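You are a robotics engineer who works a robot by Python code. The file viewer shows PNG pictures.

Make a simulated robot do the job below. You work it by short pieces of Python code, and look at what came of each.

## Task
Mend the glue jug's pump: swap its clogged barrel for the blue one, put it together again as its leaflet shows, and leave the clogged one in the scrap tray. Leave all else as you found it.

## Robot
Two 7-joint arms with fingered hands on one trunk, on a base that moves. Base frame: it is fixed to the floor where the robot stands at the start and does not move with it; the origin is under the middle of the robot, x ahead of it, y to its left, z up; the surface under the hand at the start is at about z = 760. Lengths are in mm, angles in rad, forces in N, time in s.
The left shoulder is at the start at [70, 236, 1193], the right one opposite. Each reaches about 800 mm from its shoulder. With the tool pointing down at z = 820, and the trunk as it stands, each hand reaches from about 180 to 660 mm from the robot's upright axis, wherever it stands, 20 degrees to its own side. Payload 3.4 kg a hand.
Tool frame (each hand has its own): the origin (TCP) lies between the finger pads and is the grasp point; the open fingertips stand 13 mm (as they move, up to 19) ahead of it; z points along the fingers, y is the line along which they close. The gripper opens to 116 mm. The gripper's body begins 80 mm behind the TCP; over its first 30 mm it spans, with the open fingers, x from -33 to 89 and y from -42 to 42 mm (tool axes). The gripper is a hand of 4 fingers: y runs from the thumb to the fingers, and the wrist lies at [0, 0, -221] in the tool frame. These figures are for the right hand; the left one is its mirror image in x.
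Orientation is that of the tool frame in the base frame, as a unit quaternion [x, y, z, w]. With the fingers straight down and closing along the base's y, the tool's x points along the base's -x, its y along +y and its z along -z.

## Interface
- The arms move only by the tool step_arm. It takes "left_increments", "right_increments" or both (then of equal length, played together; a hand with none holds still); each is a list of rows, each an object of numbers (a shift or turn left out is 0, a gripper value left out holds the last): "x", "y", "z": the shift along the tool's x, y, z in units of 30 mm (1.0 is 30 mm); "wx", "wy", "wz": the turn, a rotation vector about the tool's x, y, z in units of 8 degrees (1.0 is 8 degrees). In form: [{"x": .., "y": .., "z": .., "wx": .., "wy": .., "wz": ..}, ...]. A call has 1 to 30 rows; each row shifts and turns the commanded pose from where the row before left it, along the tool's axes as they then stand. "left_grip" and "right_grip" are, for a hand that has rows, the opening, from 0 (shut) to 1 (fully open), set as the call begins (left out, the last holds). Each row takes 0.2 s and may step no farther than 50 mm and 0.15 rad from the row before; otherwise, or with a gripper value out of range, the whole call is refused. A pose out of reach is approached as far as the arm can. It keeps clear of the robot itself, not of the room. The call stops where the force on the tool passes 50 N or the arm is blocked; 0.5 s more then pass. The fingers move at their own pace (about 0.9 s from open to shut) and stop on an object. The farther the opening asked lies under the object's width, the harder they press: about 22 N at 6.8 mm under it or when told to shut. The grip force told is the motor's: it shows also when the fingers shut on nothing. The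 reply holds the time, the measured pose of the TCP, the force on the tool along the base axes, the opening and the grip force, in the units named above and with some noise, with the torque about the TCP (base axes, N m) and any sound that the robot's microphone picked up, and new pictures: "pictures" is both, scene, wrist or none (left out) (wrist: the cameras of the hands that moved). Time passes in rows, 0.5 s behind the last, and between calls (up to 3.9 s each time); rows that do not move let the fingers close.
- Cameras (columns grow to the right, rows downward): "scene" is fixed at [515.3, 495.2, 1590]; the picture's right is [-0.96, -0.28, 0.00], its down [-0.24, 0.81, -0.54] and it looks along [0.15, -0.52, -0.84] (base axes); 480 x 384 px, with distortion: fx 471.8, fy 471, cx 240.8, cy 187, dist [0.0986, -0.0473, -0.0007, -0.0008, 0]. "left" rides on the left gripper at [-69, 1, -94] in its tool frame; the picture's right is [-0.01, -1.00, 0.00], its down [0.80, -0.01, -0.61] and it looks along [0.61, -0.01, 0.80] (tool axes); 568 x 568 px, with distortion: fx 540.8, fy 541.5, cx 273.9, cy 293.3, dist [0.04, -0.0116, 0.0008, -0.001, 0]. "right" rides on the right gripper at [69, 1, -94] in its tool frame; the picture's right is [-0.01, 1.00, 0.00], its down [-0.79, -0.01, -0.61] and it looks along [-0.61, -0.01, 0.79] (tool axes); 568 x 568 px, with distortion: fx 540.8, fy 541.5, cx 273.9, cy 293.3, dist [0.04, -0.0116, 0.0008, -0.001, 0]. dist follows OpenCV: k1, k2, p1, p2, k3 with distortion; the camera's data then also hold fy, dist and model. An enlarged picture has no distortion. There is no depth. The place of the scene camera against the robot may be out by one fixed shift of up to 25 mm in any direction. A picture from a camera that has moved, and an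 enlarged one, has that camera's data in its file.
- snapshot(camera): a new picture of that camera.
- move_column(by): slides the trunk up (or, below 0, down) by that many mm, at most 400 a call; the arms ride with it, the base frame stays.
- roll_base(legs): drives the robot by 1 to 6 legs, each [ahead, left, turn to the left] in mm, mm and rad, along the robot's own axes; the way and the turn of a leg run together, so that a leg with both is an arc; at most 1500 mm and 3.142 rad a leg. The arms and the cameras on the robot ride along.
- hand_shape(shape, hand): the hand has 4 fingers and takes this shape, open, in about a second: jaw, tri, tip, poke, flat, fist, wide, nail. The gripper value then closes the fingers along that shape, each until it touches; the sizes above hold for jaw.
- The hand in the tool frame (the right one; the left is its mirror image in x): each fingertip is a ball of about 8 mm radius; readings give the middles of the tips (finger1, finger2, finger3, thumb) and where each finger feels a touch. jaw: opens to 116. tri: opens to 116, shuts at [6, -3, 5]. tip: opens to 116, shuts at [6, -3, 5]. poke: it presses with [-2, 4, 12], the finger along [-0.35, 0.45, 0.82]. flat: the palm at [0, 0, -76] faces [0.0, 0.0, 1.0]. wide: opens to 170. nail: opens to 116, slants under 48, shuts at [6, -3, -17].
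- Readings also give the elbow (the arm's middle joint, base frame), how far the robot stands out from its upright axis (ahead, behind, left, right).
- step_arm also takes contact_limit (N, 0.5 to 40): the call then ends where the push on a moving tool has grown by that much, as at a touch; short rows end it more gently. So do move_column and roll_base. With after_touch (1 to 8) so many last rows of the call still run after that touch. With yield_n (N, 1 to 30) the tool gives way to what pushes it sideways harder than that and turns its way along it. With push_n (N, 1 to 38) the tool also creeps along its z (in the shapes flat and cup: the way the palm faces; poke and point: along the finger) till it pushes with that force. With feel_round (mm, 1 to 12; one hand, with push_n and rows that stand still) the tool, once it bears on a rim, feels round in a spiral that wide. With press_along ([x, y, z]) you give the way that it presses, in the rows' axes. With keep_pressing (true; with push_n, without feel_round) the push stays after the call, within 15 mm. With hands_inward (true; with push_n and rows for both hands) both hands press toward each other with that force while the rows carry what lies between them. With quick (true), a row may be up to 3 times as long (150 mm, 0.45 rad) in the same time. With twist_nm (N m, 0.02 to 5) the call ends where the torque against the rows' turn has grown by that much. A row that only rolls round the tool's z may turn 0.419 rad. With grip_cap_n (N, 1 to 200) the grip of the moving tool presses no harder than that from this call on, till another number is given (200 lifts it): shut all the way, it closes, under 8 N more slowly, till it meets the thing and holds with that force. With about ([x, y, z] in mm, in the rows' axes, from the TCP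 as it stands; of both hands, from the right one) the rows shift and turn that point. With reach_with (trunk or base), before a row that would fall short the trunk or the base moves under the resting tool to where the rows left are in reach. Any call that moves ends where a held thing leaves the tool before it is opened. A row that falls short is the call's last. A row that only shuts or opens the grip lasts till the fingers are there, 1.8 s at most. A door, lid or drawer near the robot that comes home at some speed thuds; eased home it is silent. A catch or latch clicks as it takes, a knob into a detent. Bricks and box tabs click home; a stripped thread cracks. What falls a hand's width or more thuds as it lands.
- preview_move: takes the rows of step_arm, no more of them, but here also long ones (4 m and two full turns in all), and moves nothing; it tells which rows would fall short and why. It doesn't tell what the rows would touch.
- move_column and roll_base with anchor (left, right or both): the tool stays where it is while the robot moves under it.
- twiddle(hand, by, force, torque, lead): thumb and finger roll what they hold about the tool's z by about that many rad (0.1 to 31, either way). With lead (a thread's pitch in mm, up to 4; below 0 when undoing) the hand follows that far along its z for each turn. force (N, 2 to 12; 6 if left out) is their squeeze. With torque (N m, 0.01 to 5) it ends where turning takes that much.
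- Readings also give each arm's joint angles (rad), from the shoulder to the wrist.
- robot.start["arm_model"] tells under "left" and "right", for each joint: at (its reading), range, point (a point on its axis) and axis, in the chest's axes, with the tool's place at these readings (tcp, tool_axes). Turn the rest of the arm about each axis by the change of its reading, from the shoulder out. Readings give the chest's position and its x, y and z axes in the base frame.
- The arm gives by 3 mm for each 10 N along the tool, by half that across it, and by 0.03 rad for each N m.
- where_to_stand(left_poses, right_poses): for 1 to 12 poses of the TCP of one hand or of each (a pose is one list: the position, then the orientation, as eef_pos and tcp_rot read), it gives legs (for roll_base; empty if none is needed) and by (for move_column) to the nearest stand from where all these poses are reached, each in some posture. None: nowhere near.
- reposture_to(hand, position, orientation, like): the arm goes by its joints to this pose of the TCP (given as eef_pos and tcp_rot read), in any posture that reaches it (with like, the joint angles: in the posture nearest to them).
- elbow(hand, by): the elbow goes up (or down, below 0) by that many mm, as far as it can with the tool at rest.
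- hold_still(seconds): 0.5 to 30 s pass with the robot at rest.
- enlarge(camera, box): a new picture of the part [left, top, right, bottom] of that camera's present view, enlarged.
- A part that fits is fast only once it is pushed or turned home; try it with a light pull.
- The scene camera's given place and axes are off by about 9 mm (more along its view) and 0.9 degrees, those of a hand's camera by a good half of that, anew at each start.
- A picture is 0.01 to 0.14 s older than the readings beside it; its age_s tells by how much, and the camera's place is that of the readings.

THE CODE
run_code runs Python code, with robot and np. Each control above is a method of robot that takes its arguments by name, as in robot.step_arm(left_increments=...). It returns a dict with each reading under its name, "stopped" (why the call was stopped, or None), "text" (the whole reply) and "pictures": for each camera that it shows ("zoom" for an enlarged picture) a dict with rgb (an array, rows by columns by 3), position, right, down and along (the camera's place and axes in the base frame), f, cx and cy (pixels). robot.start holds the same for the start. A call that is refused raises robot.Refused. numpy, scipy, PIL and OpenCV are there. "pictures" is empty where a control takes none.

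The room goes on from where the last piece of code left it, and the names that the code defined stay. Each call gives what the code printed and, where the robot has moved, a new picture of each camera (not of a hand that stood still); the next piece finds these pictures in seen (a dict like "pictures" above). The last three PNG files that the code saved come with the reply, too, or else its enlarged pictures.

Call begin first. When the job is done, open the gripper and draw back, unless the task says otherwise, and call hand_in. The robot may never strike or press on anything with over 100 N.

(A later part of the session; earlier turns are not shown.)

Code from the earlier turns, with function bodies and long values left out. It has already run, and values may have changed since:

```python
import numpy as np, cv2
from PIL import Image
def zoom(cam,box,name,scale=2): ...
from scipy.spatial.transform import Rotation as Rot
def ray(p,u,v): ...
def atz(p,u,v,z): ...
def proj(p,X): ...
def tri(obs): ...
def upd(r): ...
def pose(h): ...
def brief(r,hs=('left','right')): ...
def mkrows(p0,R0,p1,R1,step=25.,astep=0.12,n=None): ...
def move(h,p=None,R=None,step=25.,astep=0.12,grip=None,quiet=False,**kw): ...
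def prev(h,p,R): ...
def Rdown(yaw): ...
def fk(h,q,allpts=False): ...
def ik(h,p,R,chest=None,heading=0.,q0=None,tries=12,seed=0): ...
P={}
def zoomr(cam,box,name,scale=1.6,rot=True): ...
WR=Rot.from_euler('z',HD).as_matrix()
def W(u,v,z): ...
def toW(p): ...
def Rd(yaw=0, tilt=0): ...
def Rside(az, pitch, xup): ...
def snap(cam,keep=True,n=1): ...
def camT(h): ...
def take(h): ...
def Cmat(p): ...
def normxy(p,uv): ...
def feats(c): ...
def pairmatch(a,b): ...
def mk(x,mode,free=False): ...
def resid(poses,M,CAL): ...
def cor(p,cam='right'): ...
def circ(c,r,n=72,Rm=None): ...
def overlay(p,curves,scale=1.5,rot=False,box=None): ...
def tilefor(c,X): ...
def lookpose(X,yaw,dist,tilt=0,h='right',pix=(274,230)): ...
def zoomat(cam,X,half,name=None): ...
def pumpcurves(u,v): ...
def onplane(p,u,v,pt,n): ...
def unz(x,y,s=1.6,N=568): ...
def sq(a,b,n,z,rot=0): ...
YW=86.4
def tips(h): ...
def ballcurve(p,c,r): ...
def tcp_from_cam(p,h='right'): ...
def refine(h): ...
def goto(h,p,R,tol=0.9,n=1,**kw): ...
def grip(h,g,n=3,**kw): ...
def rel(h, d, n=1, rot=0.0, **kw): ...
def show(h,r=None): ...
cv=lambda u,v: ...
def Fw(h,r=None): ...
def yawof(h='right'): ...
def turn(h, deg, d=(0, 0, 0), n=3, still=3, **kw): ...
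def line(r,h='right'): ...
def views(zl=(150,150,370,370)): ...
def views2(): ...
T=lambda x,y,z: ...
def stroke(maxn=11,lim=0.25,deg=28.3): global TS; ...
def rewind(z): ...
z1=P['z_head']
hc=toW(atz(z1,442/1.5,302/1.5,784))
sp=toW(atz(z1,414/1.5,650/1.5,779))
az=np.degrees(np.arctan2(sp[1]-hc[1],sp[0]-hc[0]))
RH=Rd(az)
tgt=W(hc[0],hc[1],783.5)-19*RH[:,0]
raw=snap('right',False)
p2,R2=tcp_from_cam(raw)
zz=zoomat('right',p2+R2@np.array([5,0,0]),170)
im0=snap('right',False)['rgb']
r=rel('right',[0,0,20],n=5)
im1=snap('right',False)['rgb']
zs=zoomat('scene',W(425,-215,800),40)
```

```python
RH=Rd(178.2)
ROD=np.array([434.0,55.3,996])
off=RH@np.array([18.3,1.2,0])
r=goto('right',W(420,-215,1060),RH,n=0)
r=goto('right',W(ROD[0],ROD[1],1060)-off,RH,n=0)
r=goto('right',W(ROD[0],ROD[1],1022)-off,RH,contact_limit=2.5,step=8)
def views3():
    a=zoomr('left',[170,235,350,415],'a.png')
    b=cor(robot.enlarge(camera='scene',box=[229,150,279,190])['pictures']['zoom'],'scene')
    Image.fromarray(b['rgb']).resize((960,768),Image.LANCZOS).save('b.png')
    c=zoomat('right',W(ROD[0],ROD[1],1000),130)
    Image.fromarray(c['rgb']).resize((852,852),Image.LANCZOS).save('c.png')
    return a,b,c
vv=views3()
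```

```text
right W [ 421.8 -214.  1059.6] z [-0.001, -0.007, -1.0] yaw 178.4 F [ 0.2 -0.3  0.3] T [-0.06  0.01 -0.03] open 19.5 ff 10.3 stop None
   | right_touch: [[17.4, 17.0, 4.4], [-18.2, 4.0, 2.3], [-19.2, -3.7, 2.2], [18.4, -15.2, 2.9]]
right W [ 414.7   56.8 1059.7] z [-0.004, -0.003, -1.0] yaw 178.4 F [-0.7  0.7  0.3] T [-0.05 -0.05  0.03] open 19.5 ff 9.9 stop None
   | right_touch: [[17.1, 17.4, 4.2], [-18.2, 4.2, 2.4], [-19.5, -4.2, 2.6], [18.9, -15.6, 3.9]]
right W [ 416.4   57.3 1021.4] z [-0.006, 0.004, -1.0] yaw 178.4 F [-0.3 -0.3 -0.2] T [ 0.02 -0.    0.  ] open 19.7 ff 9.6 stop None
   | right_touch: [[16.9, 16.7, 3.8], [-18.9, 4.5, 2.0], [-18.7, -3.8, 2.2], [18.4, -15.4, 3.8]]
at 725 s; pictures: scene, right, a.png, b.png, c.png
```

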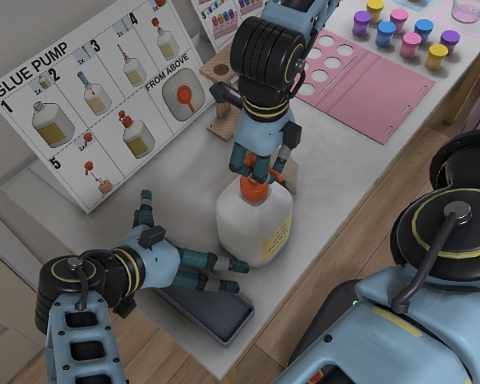

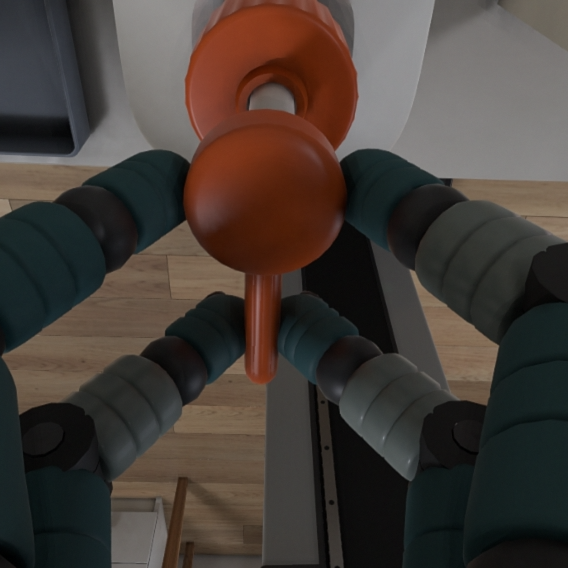

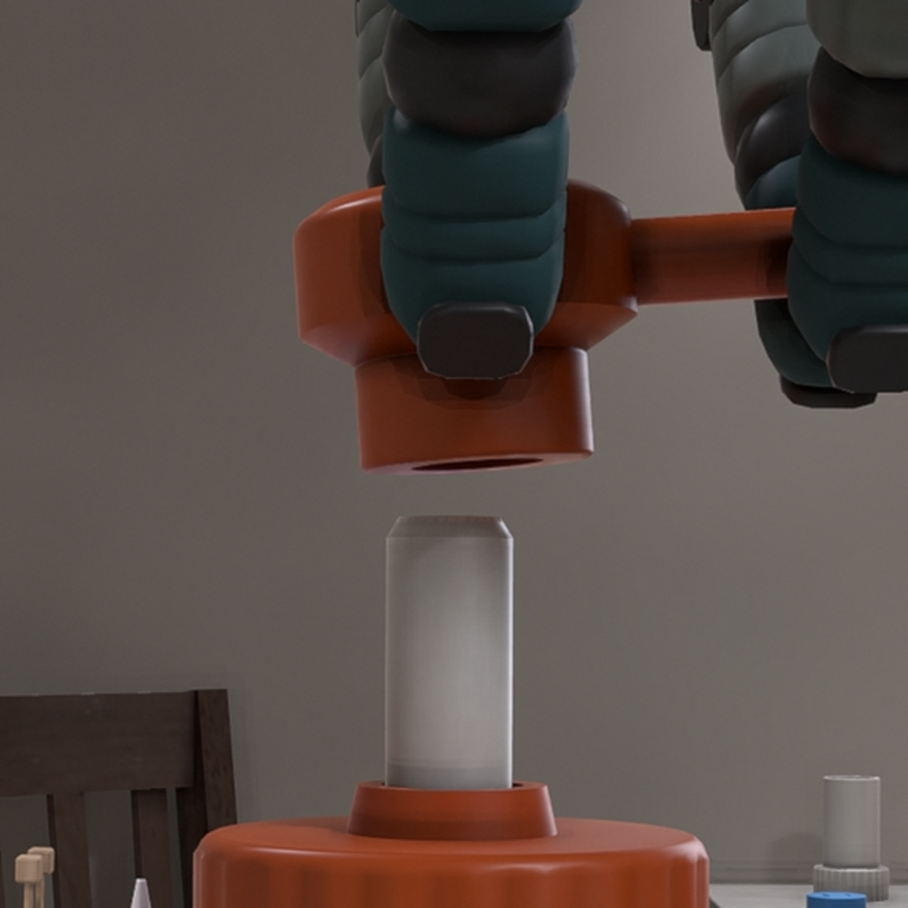

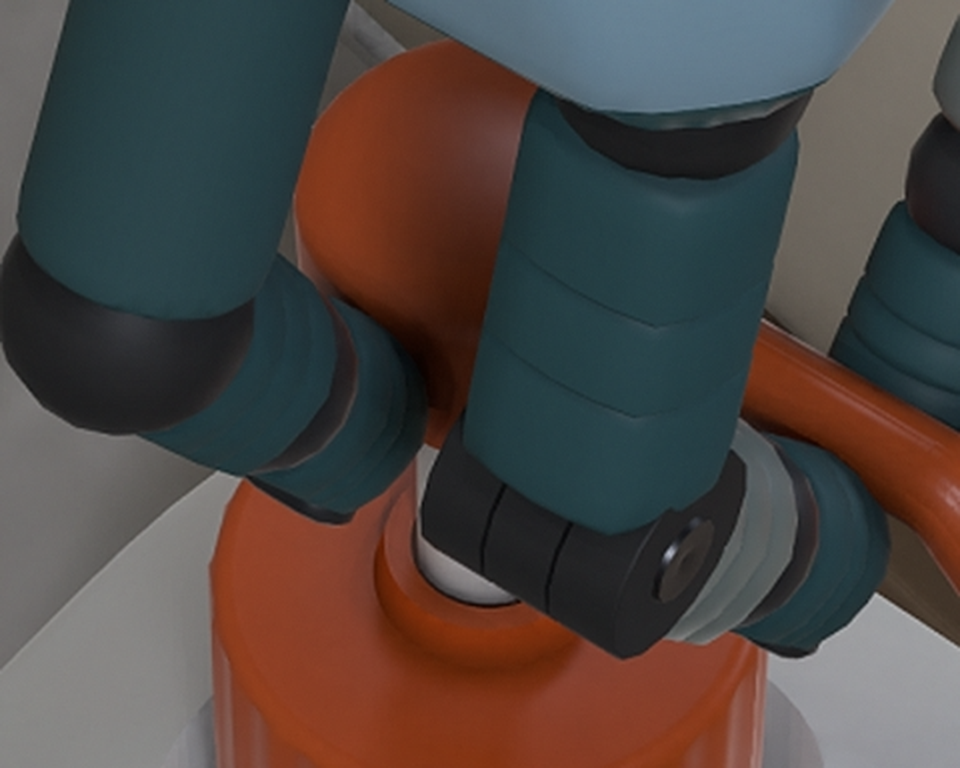

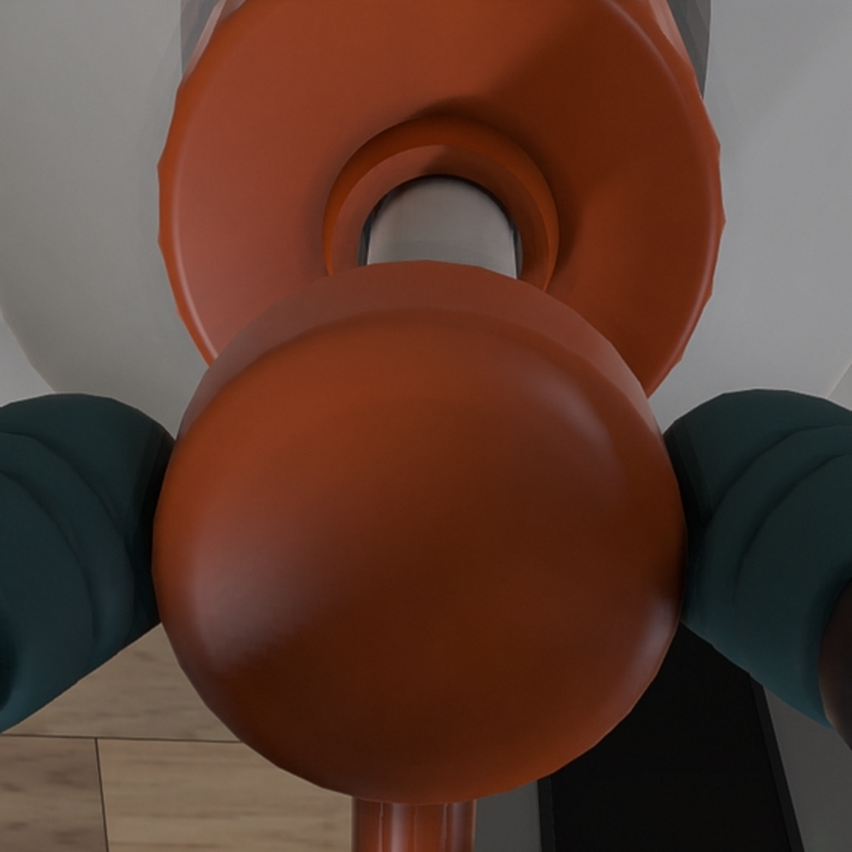

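```python
c=vv[2]
rodc=toW(atz(c,441/1.5,250/1.5,972));hd=toW(atz(c,420/1.5,560/1.5,1024.5));print(rodc,hd)
p,R=pose('right');sock=p+R@np.array([16.7,1.2,21])
Rc=Rot.from_rotvec(WR@np.array([0,-1.,0])*np.radians(3.8)).as_matrix()
print('spout dir after',WR.T@Rc@(-R[:,0]))
dv=rodc[1]-hd[1]
p1=sock+Rc@(p-sock)+WR@np.array([2.6,dv,-1.5])
r=move('right',p1,Rc@R,quiet=True,astep=0.03);refine('right');show('right',r)
vv=views3()
```

```text
[436.71  54.27 972.  ] [ 436.66   55.24 1024.5 ]
spout dir after [-1.    0.03 -0.06]
right W [ 416.    57.1 1018.6] z [0.059, 0.005, -0.998] yaw 178.4 F [-0.1  0.1 -0.5] T [0.04 0.01 0.  ] open 19.7 ff 10.1 stop None
   | right_touch: [[16.5, 17.2, 4.1], [-17.9, 4.6, 2.0], [-18.8, -4.1, 1.7], [19.0, -14.5, 3.7]]
at 726 s; pictures: scene, right, a.png, b.png, c.png
```

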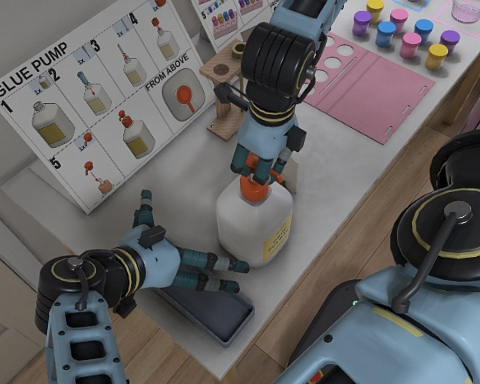

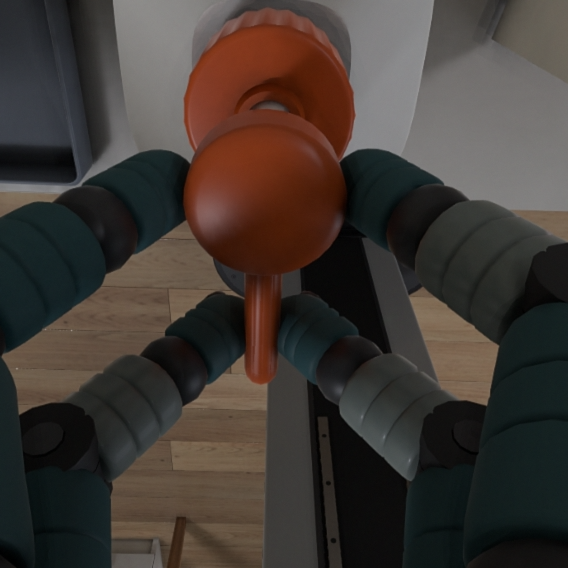

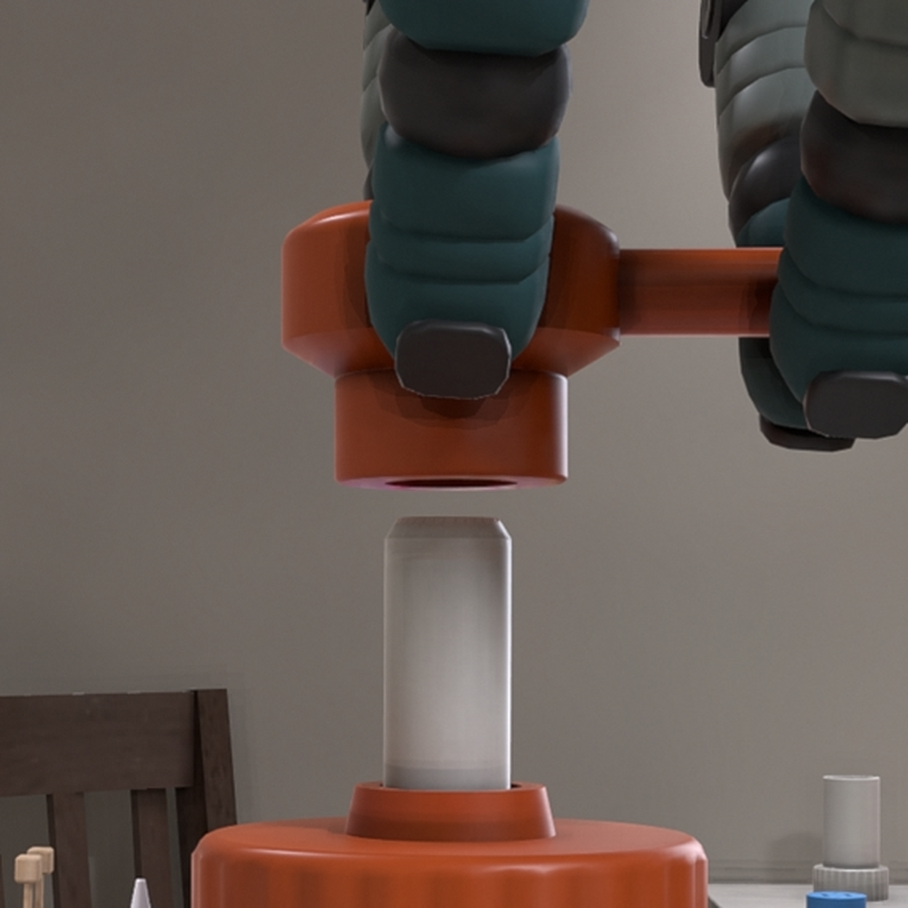

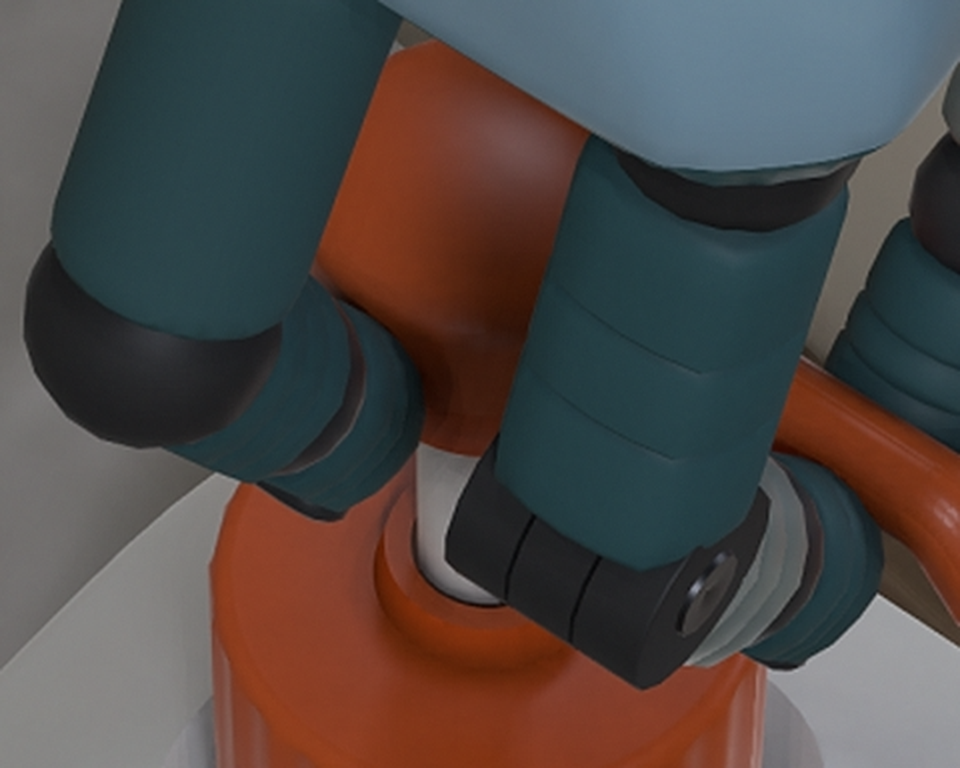

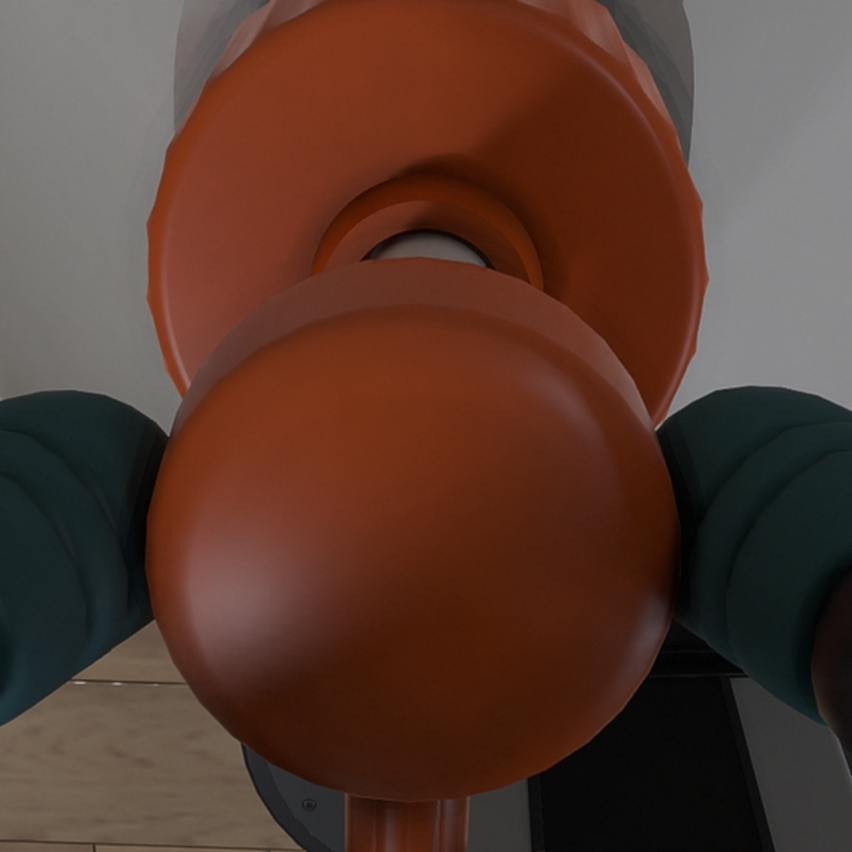

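```python
r=turn('right',0,[0.3,-0.4,-1],n=1,still=0);line(r)
r=turn('right',0,[0,0,-15],n=20,contact_limit=3.5,still=0);line(r)
vv=views3()
```

```text
W [ 417.7   57.2 1017.9] yaw 178 F [-0.1  0.1  0. ] T [0.02 0.03 0.  ] j7 0.168 op 19.7  
W [ 417.2   57.4 1011.9] yaw 178 F [0.5 0.2 0. ] T [-0.03 -0.02  0.02] j7 0.168 op 19.7 stopped in row 11 (right hand): the force on the tool changed by as much as was asked; the commanded pose now lies on the row's line, as far along as the tool got
at 729 s; pictures: scene, right, a.png, b.png, c.png
```

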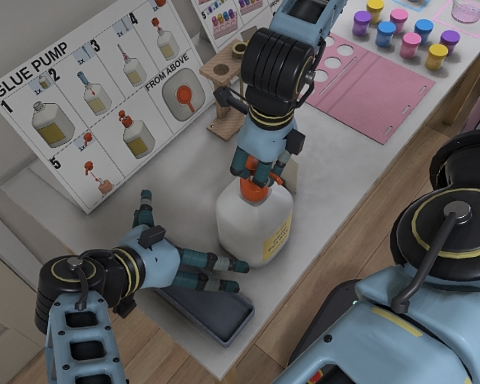

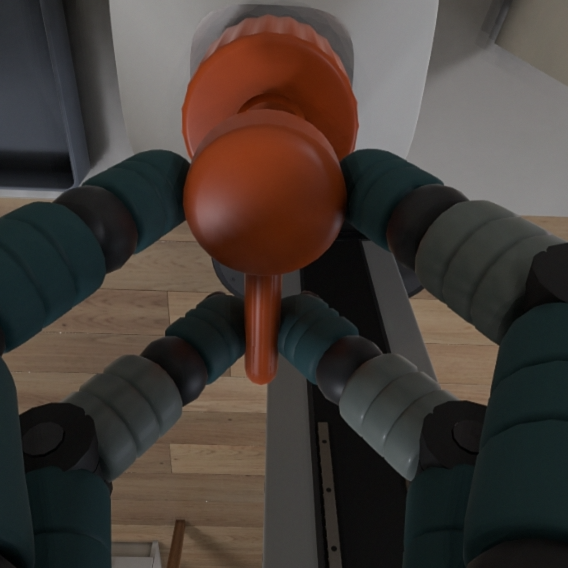

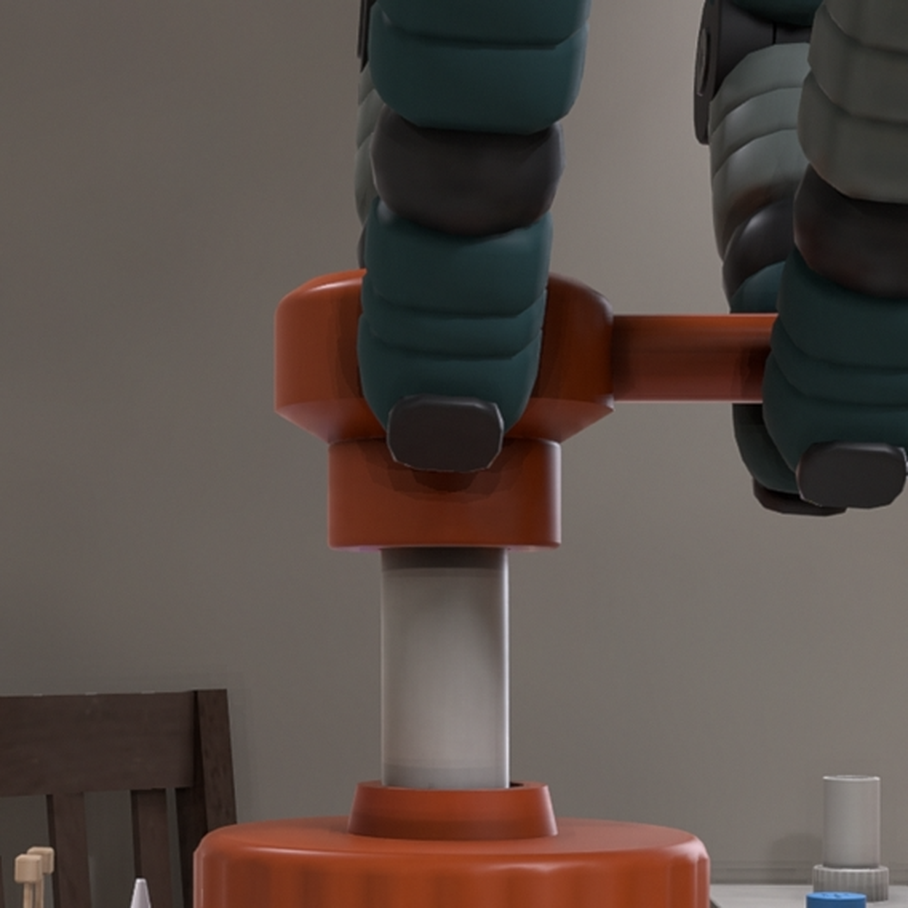

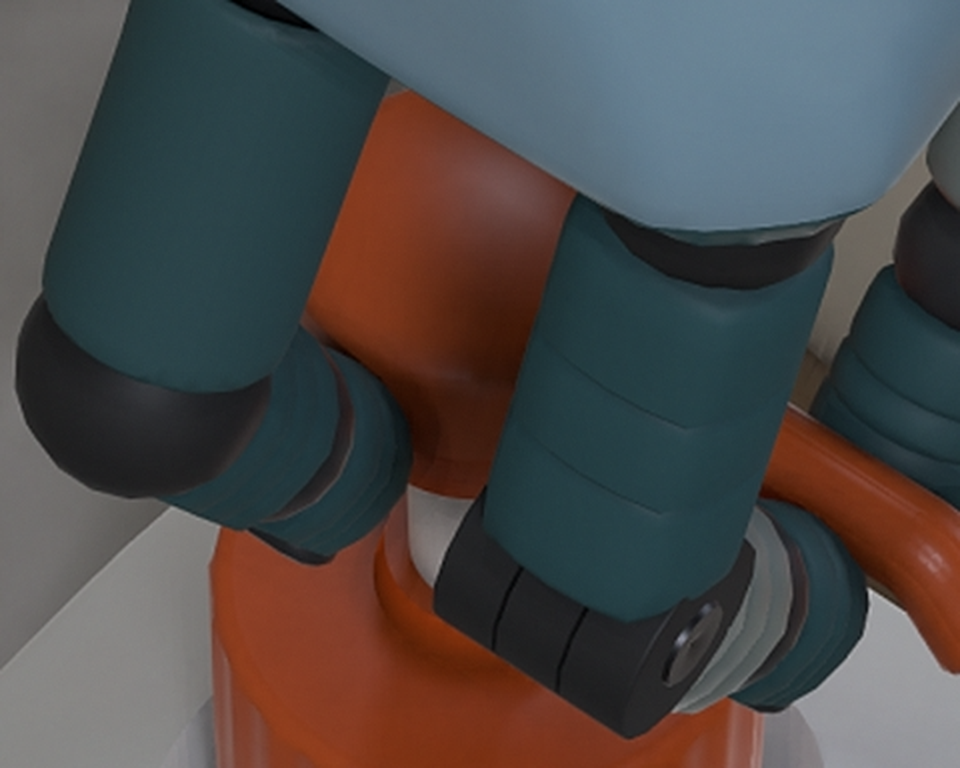

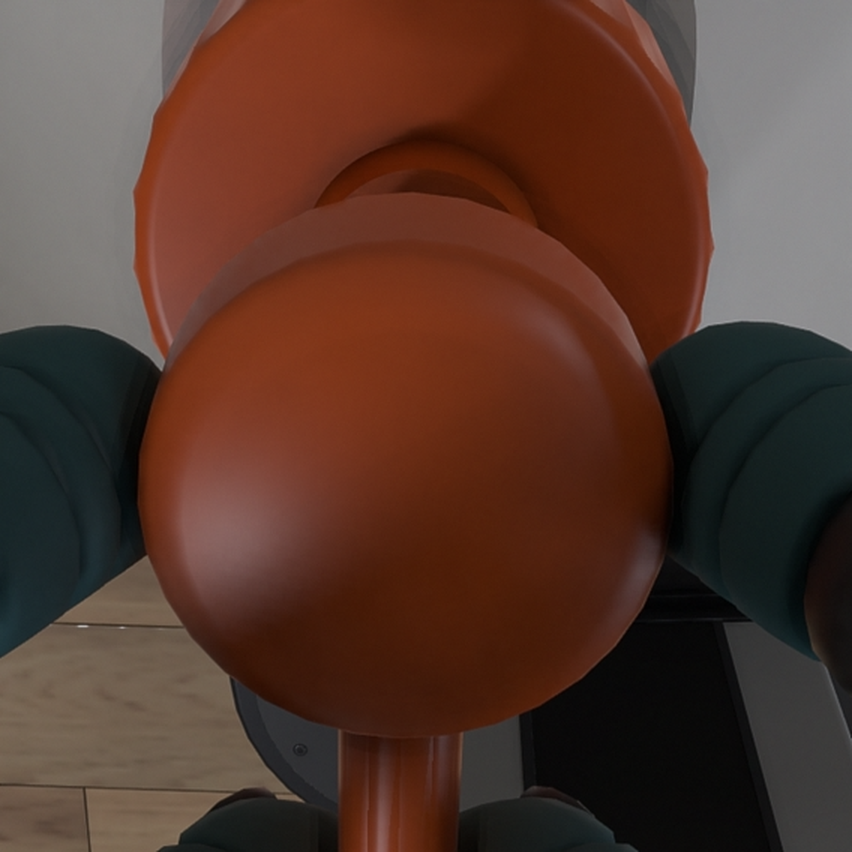

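```python
r=grip('right',0.0,n=2,grip_cap_n=18)
F=Fw('right')
for i in range(12):
    r=turn('right',0,[0.1*F[0],0.1*F[1],-1.2],n=2,still=3);line(r);F=Fw('right',r)
    if r['stopped'] or F[2]>14 or 'heard' in r['text']:break
vv=views3()
```

```text
right W [ 418.8   57.4 1011.7] z [0.062, 0.004, -0.998] yaw 178.3 F [ 0.8 -0.1  0.1] T [ 0.   -0.06 -0.02] open 18.2 ff 18.1 stop None
   | right_touch: [[17.8, 18.1, 3.8], -, -, [18.8, -14.4, 3.0]]
  tips [[18.9, 20.2, 3.7], [-18.7, 6.2, 3.3], [-18.7, -1.9, 0.8], [18.2, -15.9, 1.4]]
W [ 417.9   57.6 1012.1] yaw 178 F [ 2.5 -0.6  0.3] T [ 0.03 -0.12  0.01] j7 0.169 op 18.3  
W [ 417.7   56.6 1011.6] yaw 178 F [ 2.6 -0.2  2. ] T [ 0.03 -0.08 -0.03] j7 0.168 op 18.3  
W [ 418.2   56.4 1010. ] yaw 178 F [ 2.  -0.   2.8] T [ 0.04 -0.08 -0.02] j7 0.168 op 18.3  
W [ 419.3   56.9 1008.7] yaw 178 F [ 1.3 -0.8  4. ] T [-0.04 -0.07 -0.05] j7 0.164 op 18.5  
W [ 419.4   56.7 1008.3] yaw 178 F [ 0.7 -0.1  3.4] T [ 0.   -0.06 -0.01] j7 0.162 op 18.6  
W [ 418.4   56.4 1007.8] yaw 178 F [ 1.2 -0.3  5.2] T [-0.   -0.12  0.02] j7 0.164 op 18.7  
W [ 418.5   56.4 1007.3] yaw 178 F [ 1.1 -0.4  6. ] T [-0.01 -0.11  0.01] j7 0.164 op 19.4  
W [ 419.1   56.1 1006.6] yaw 178 F [ 2.3 -0.5  8.3] T [-0.01 -0.18  0.  ] j7 0.166 op 18.3  
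W [ 419.5   57.6 1007.2] yaw 178 F [ 1.3 -0.7  9.6] T [-0.01 -0.24 -0.01] j7 0.164 op 18.5  
W [ 419.2   56.  1005.6] yaw 178 F [ 1.6 -0.9 12.8] T [-0.03 -0.3   0.01] j7 0.164 op 19.3  
W [ 419.6   56.2 1005.3] yaw 178 F [ 1.9 -0.5 14.1] T [-0.05 -0.24  0.  ] j7 0.162 op 19.0
at 743 s; pictures: scene, right, a.png, b.png, c.png
```

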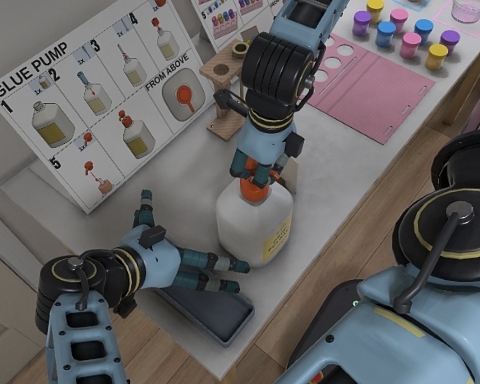

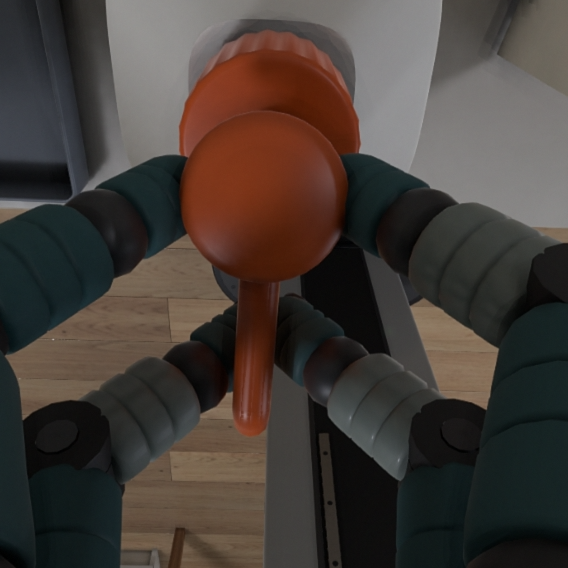

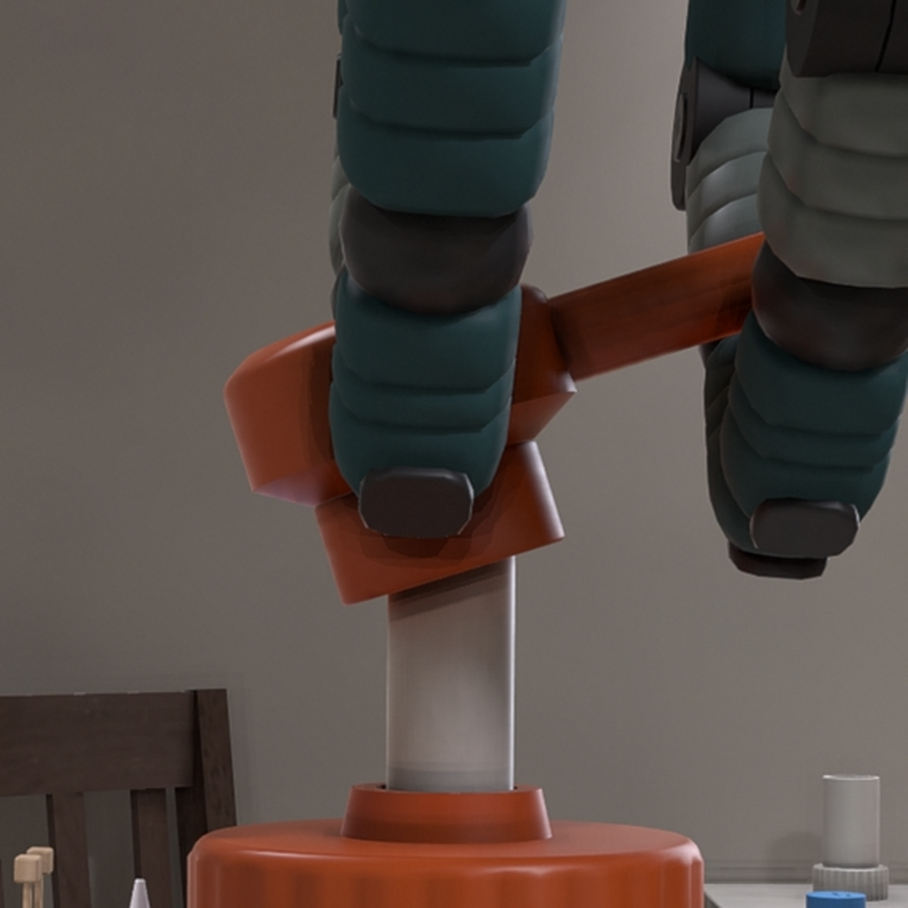

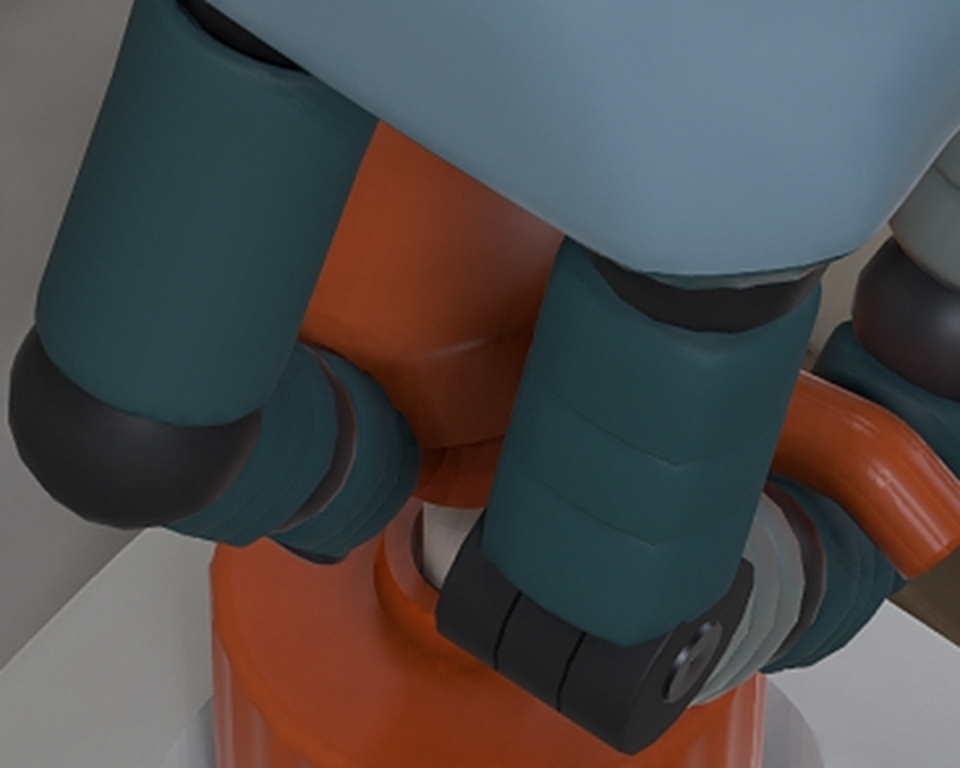

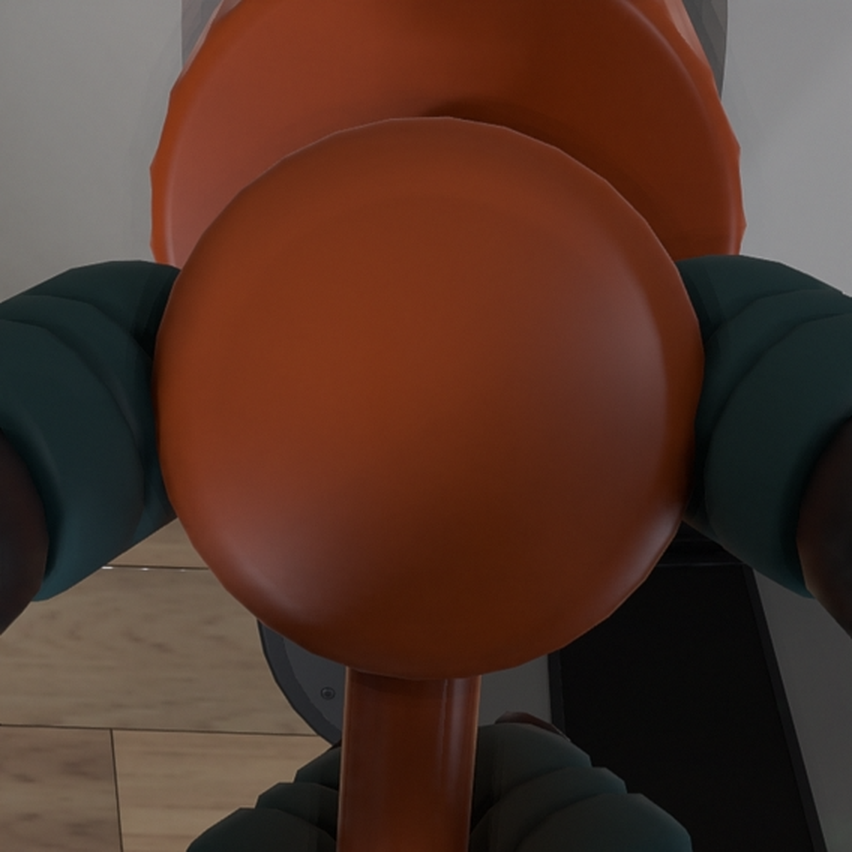

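```python
r=turn('right',0,[0,0,2.2],n=2,still=2);line(r)
r=turn('right',0,[0,0,2.2],n=2,still=3);line(r)
r=grip('right',0.0,n=3,grip_cap_n=10)
vv=views3()
```

```text
W [ 419.2   56.3 1005.7] yaw 178 F [ 1.4 -0.5 10.1] T [-0.03 -0.21  0.  ] j7 0.164 op 18.9  
W [ 419.5   56.5 1006.4] yaw 178 F [ 1.1 -0.5  5. ] T [-0.07 -0.22  0.02] j7 0.161 op 18.8  
right W [ 418.5   55.4 1005. ] z [0.064, 0.006, -0.998] yaw 178.4 F [ 0.6 -0.4  5.6] T [-0.01 -0.13 -0.01] open 19.2 ff 10.4 stop None
   | right_touch: [[18.6, 17.5, 2.6], -, -, [18.7, -14.2, 3.3]]
  tips [[19.3, 19.9, 3.2], [-19.4, 5.8, 2.9], [-18.9, -2.9, 1.2], [19.2, -17.3, 2.6]]
at 747 s; pictures: scene, a.png, b.png, c.png
```

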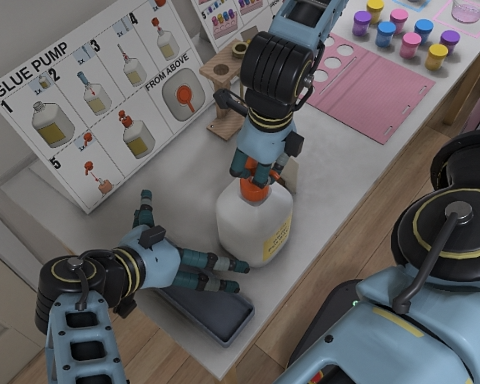

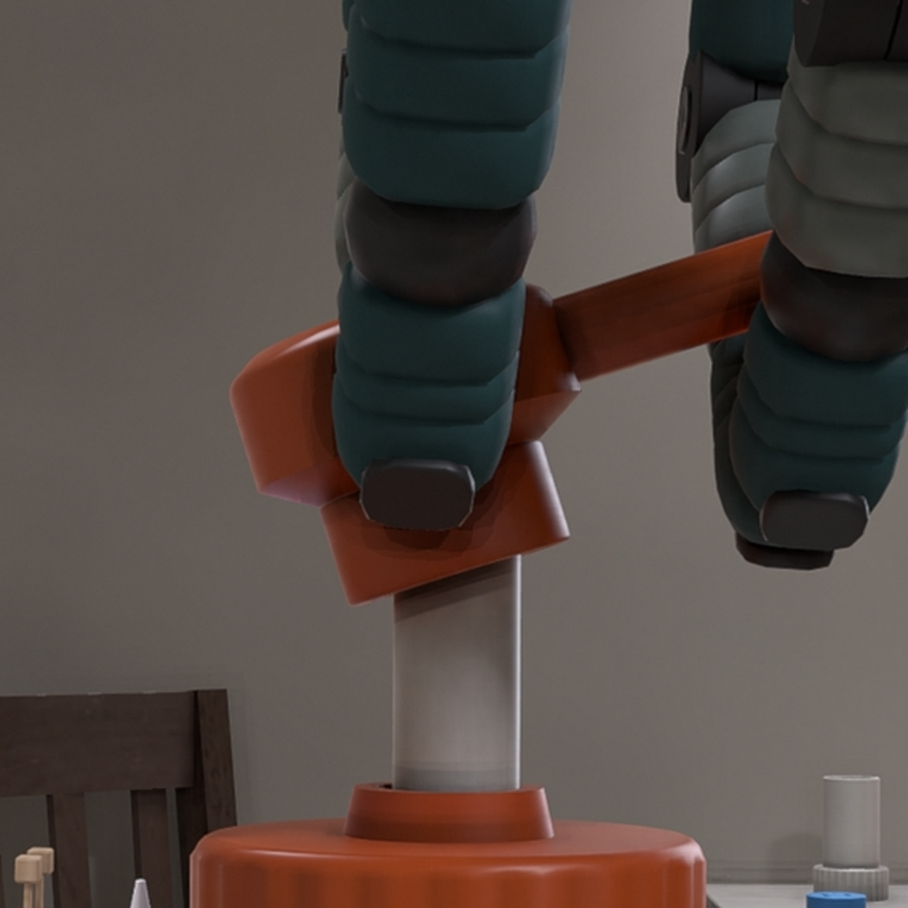

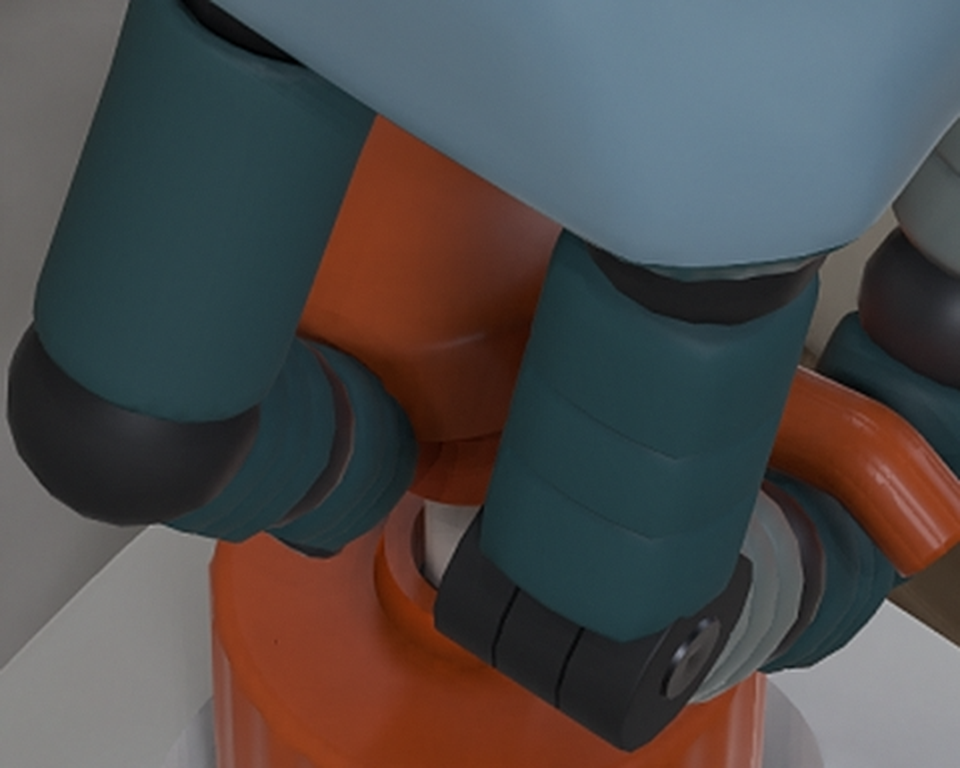

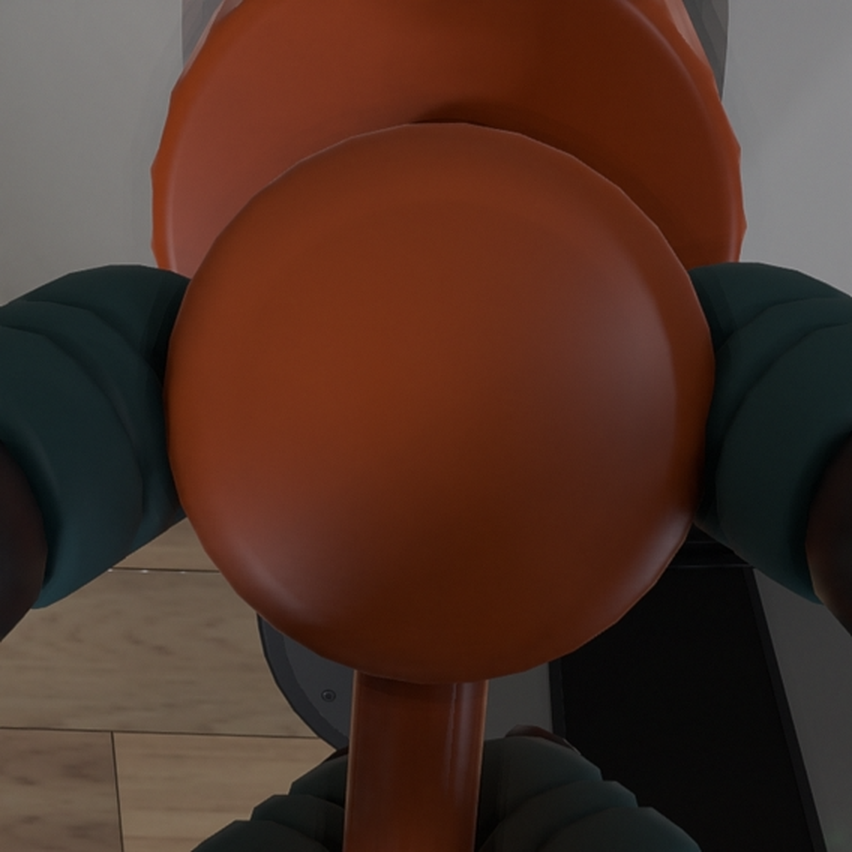

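```python
r=turn('right',0,[0,0,2.0],n=2,still=3);line(r)
def swing(deg,piv,d=(0,0,0),n=3):
    p,R=pose('right')
    Rc=Rot.from_rotvec(WR@np.array([0,-1.,0])*np.radians(deg)).as_matrix()
    rows=mkrows(p,R,piv+Rc@(p-piv)+WR@np.array(d,float),Rc@R,n=n)
    r=upd(robot.step_arm(right_increments=rows+[{}]*3));refine('right');line(r);return r
PIV=W(434.3,55,993.5)
ims=[]
F=Fw('right')
for i in range(3):
    r=swing(4.2,PIV,[0.1*F[0],0.1*F[1],0.25*(F[2]-1)]);F=Fw('right',r)
    ims.append(robot.enlarge(camera='left',box=[170,235,350,415])['pictures']['zoom']['rgb'][::-1,::-1])
    if np.abs(F).max()>6:break
Image.fromarray(np.hstack(ims)).save('a.png')
```

```text
W [ 420.6   56.5 1006.6] yaw 178 F [ 0.3 -0.3  2.9] T [-0.01 -0.09  0.  ] j7 0.159 op 18.4  
W [ 418.6   56.5 1005.1] yaw 178 F [ 0.6 -0.2  1. ] T [0.   0.   0.01] j7 0.229 op 18.2  
W [ 417.6   56.4 1005.7] yaw 178 F [ 0.4 -0.4  0.8] T [-0.06 -0.05  0.02] j7 0.297 op 18.1  
W [ 417.6   56.3 1003.9] yaw 178 F [ 0.  -0.3  1.3] T [-0.02  0.02 -0.02] j7 0.361 op 18.2
at 754 s; pictures: scene, right, a.png
```

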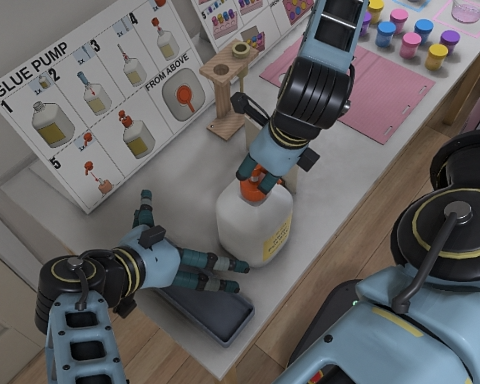

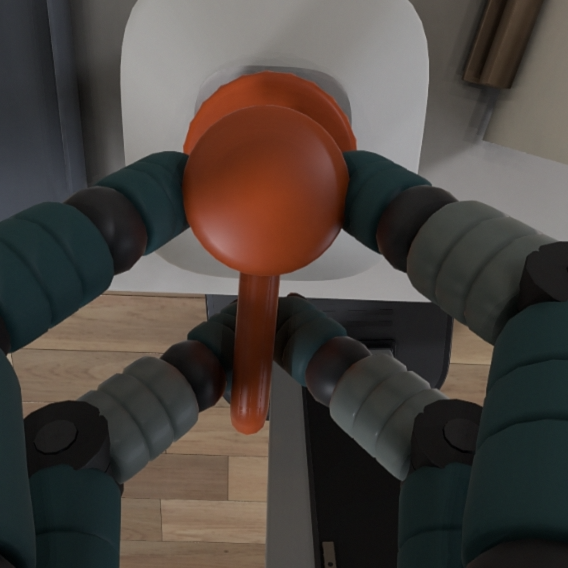

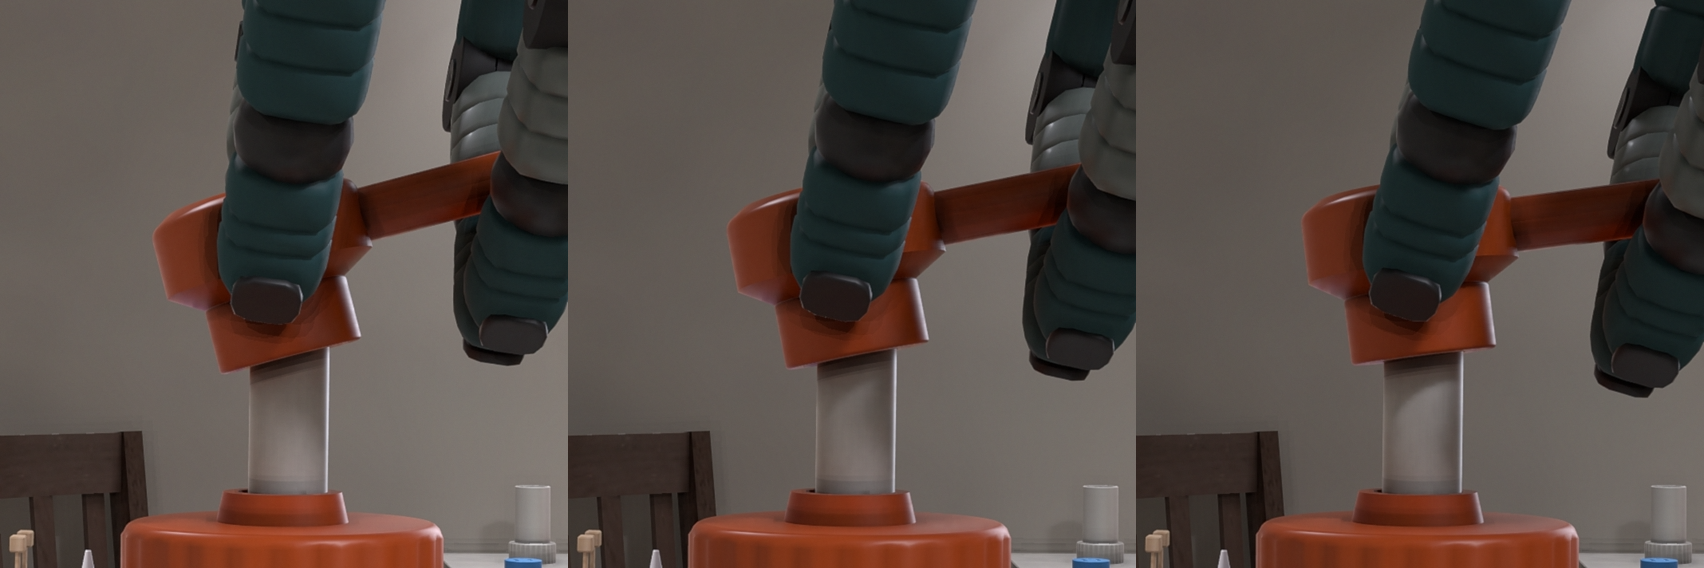

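```python
ims=[]
for i in range(2):
    r=swing(3.7,PIV,[0.1*F[0]+0.15,0.1*F[1],0.25*(F[2]-1.3)]);F=Fw('right',r)
    ims.append(robot.enlarge(camera='left',box=[170,235,350,415])['pictures']['zoom']['rgb'][::-1,::-1])
    if np.abs(F).max()>6:break
vv=views3();show('right',r)
```

```text
W [ 416.9   57.3 1002.7] yaw 178 F [0.2 0.1 2.5] T [ 0.01 -0.01  0.02] j7 0.421 op 18.2  
W [ 416.4   56.1 1002.1] yaw 178 F [ 0.1 -0.   0.8] T [-0.03 -0.03 -0.01] j7 0.478 op 18.2  
right W [ 416.4   56.1 1002.1] z [0.405, 0.003, -0.914] yaw 178.1 F [ 0.1 -0.   0.8] T [-0.03 -0.03 -0.01] open 18.2 ff 10.2 stop None
   | right_touch: [[18.1, 16.7, 3.0], -, -, [19.2, -13.6, 4.2]]
at 757 s; pictures: scene, right, a.png, b.png, c.png
```

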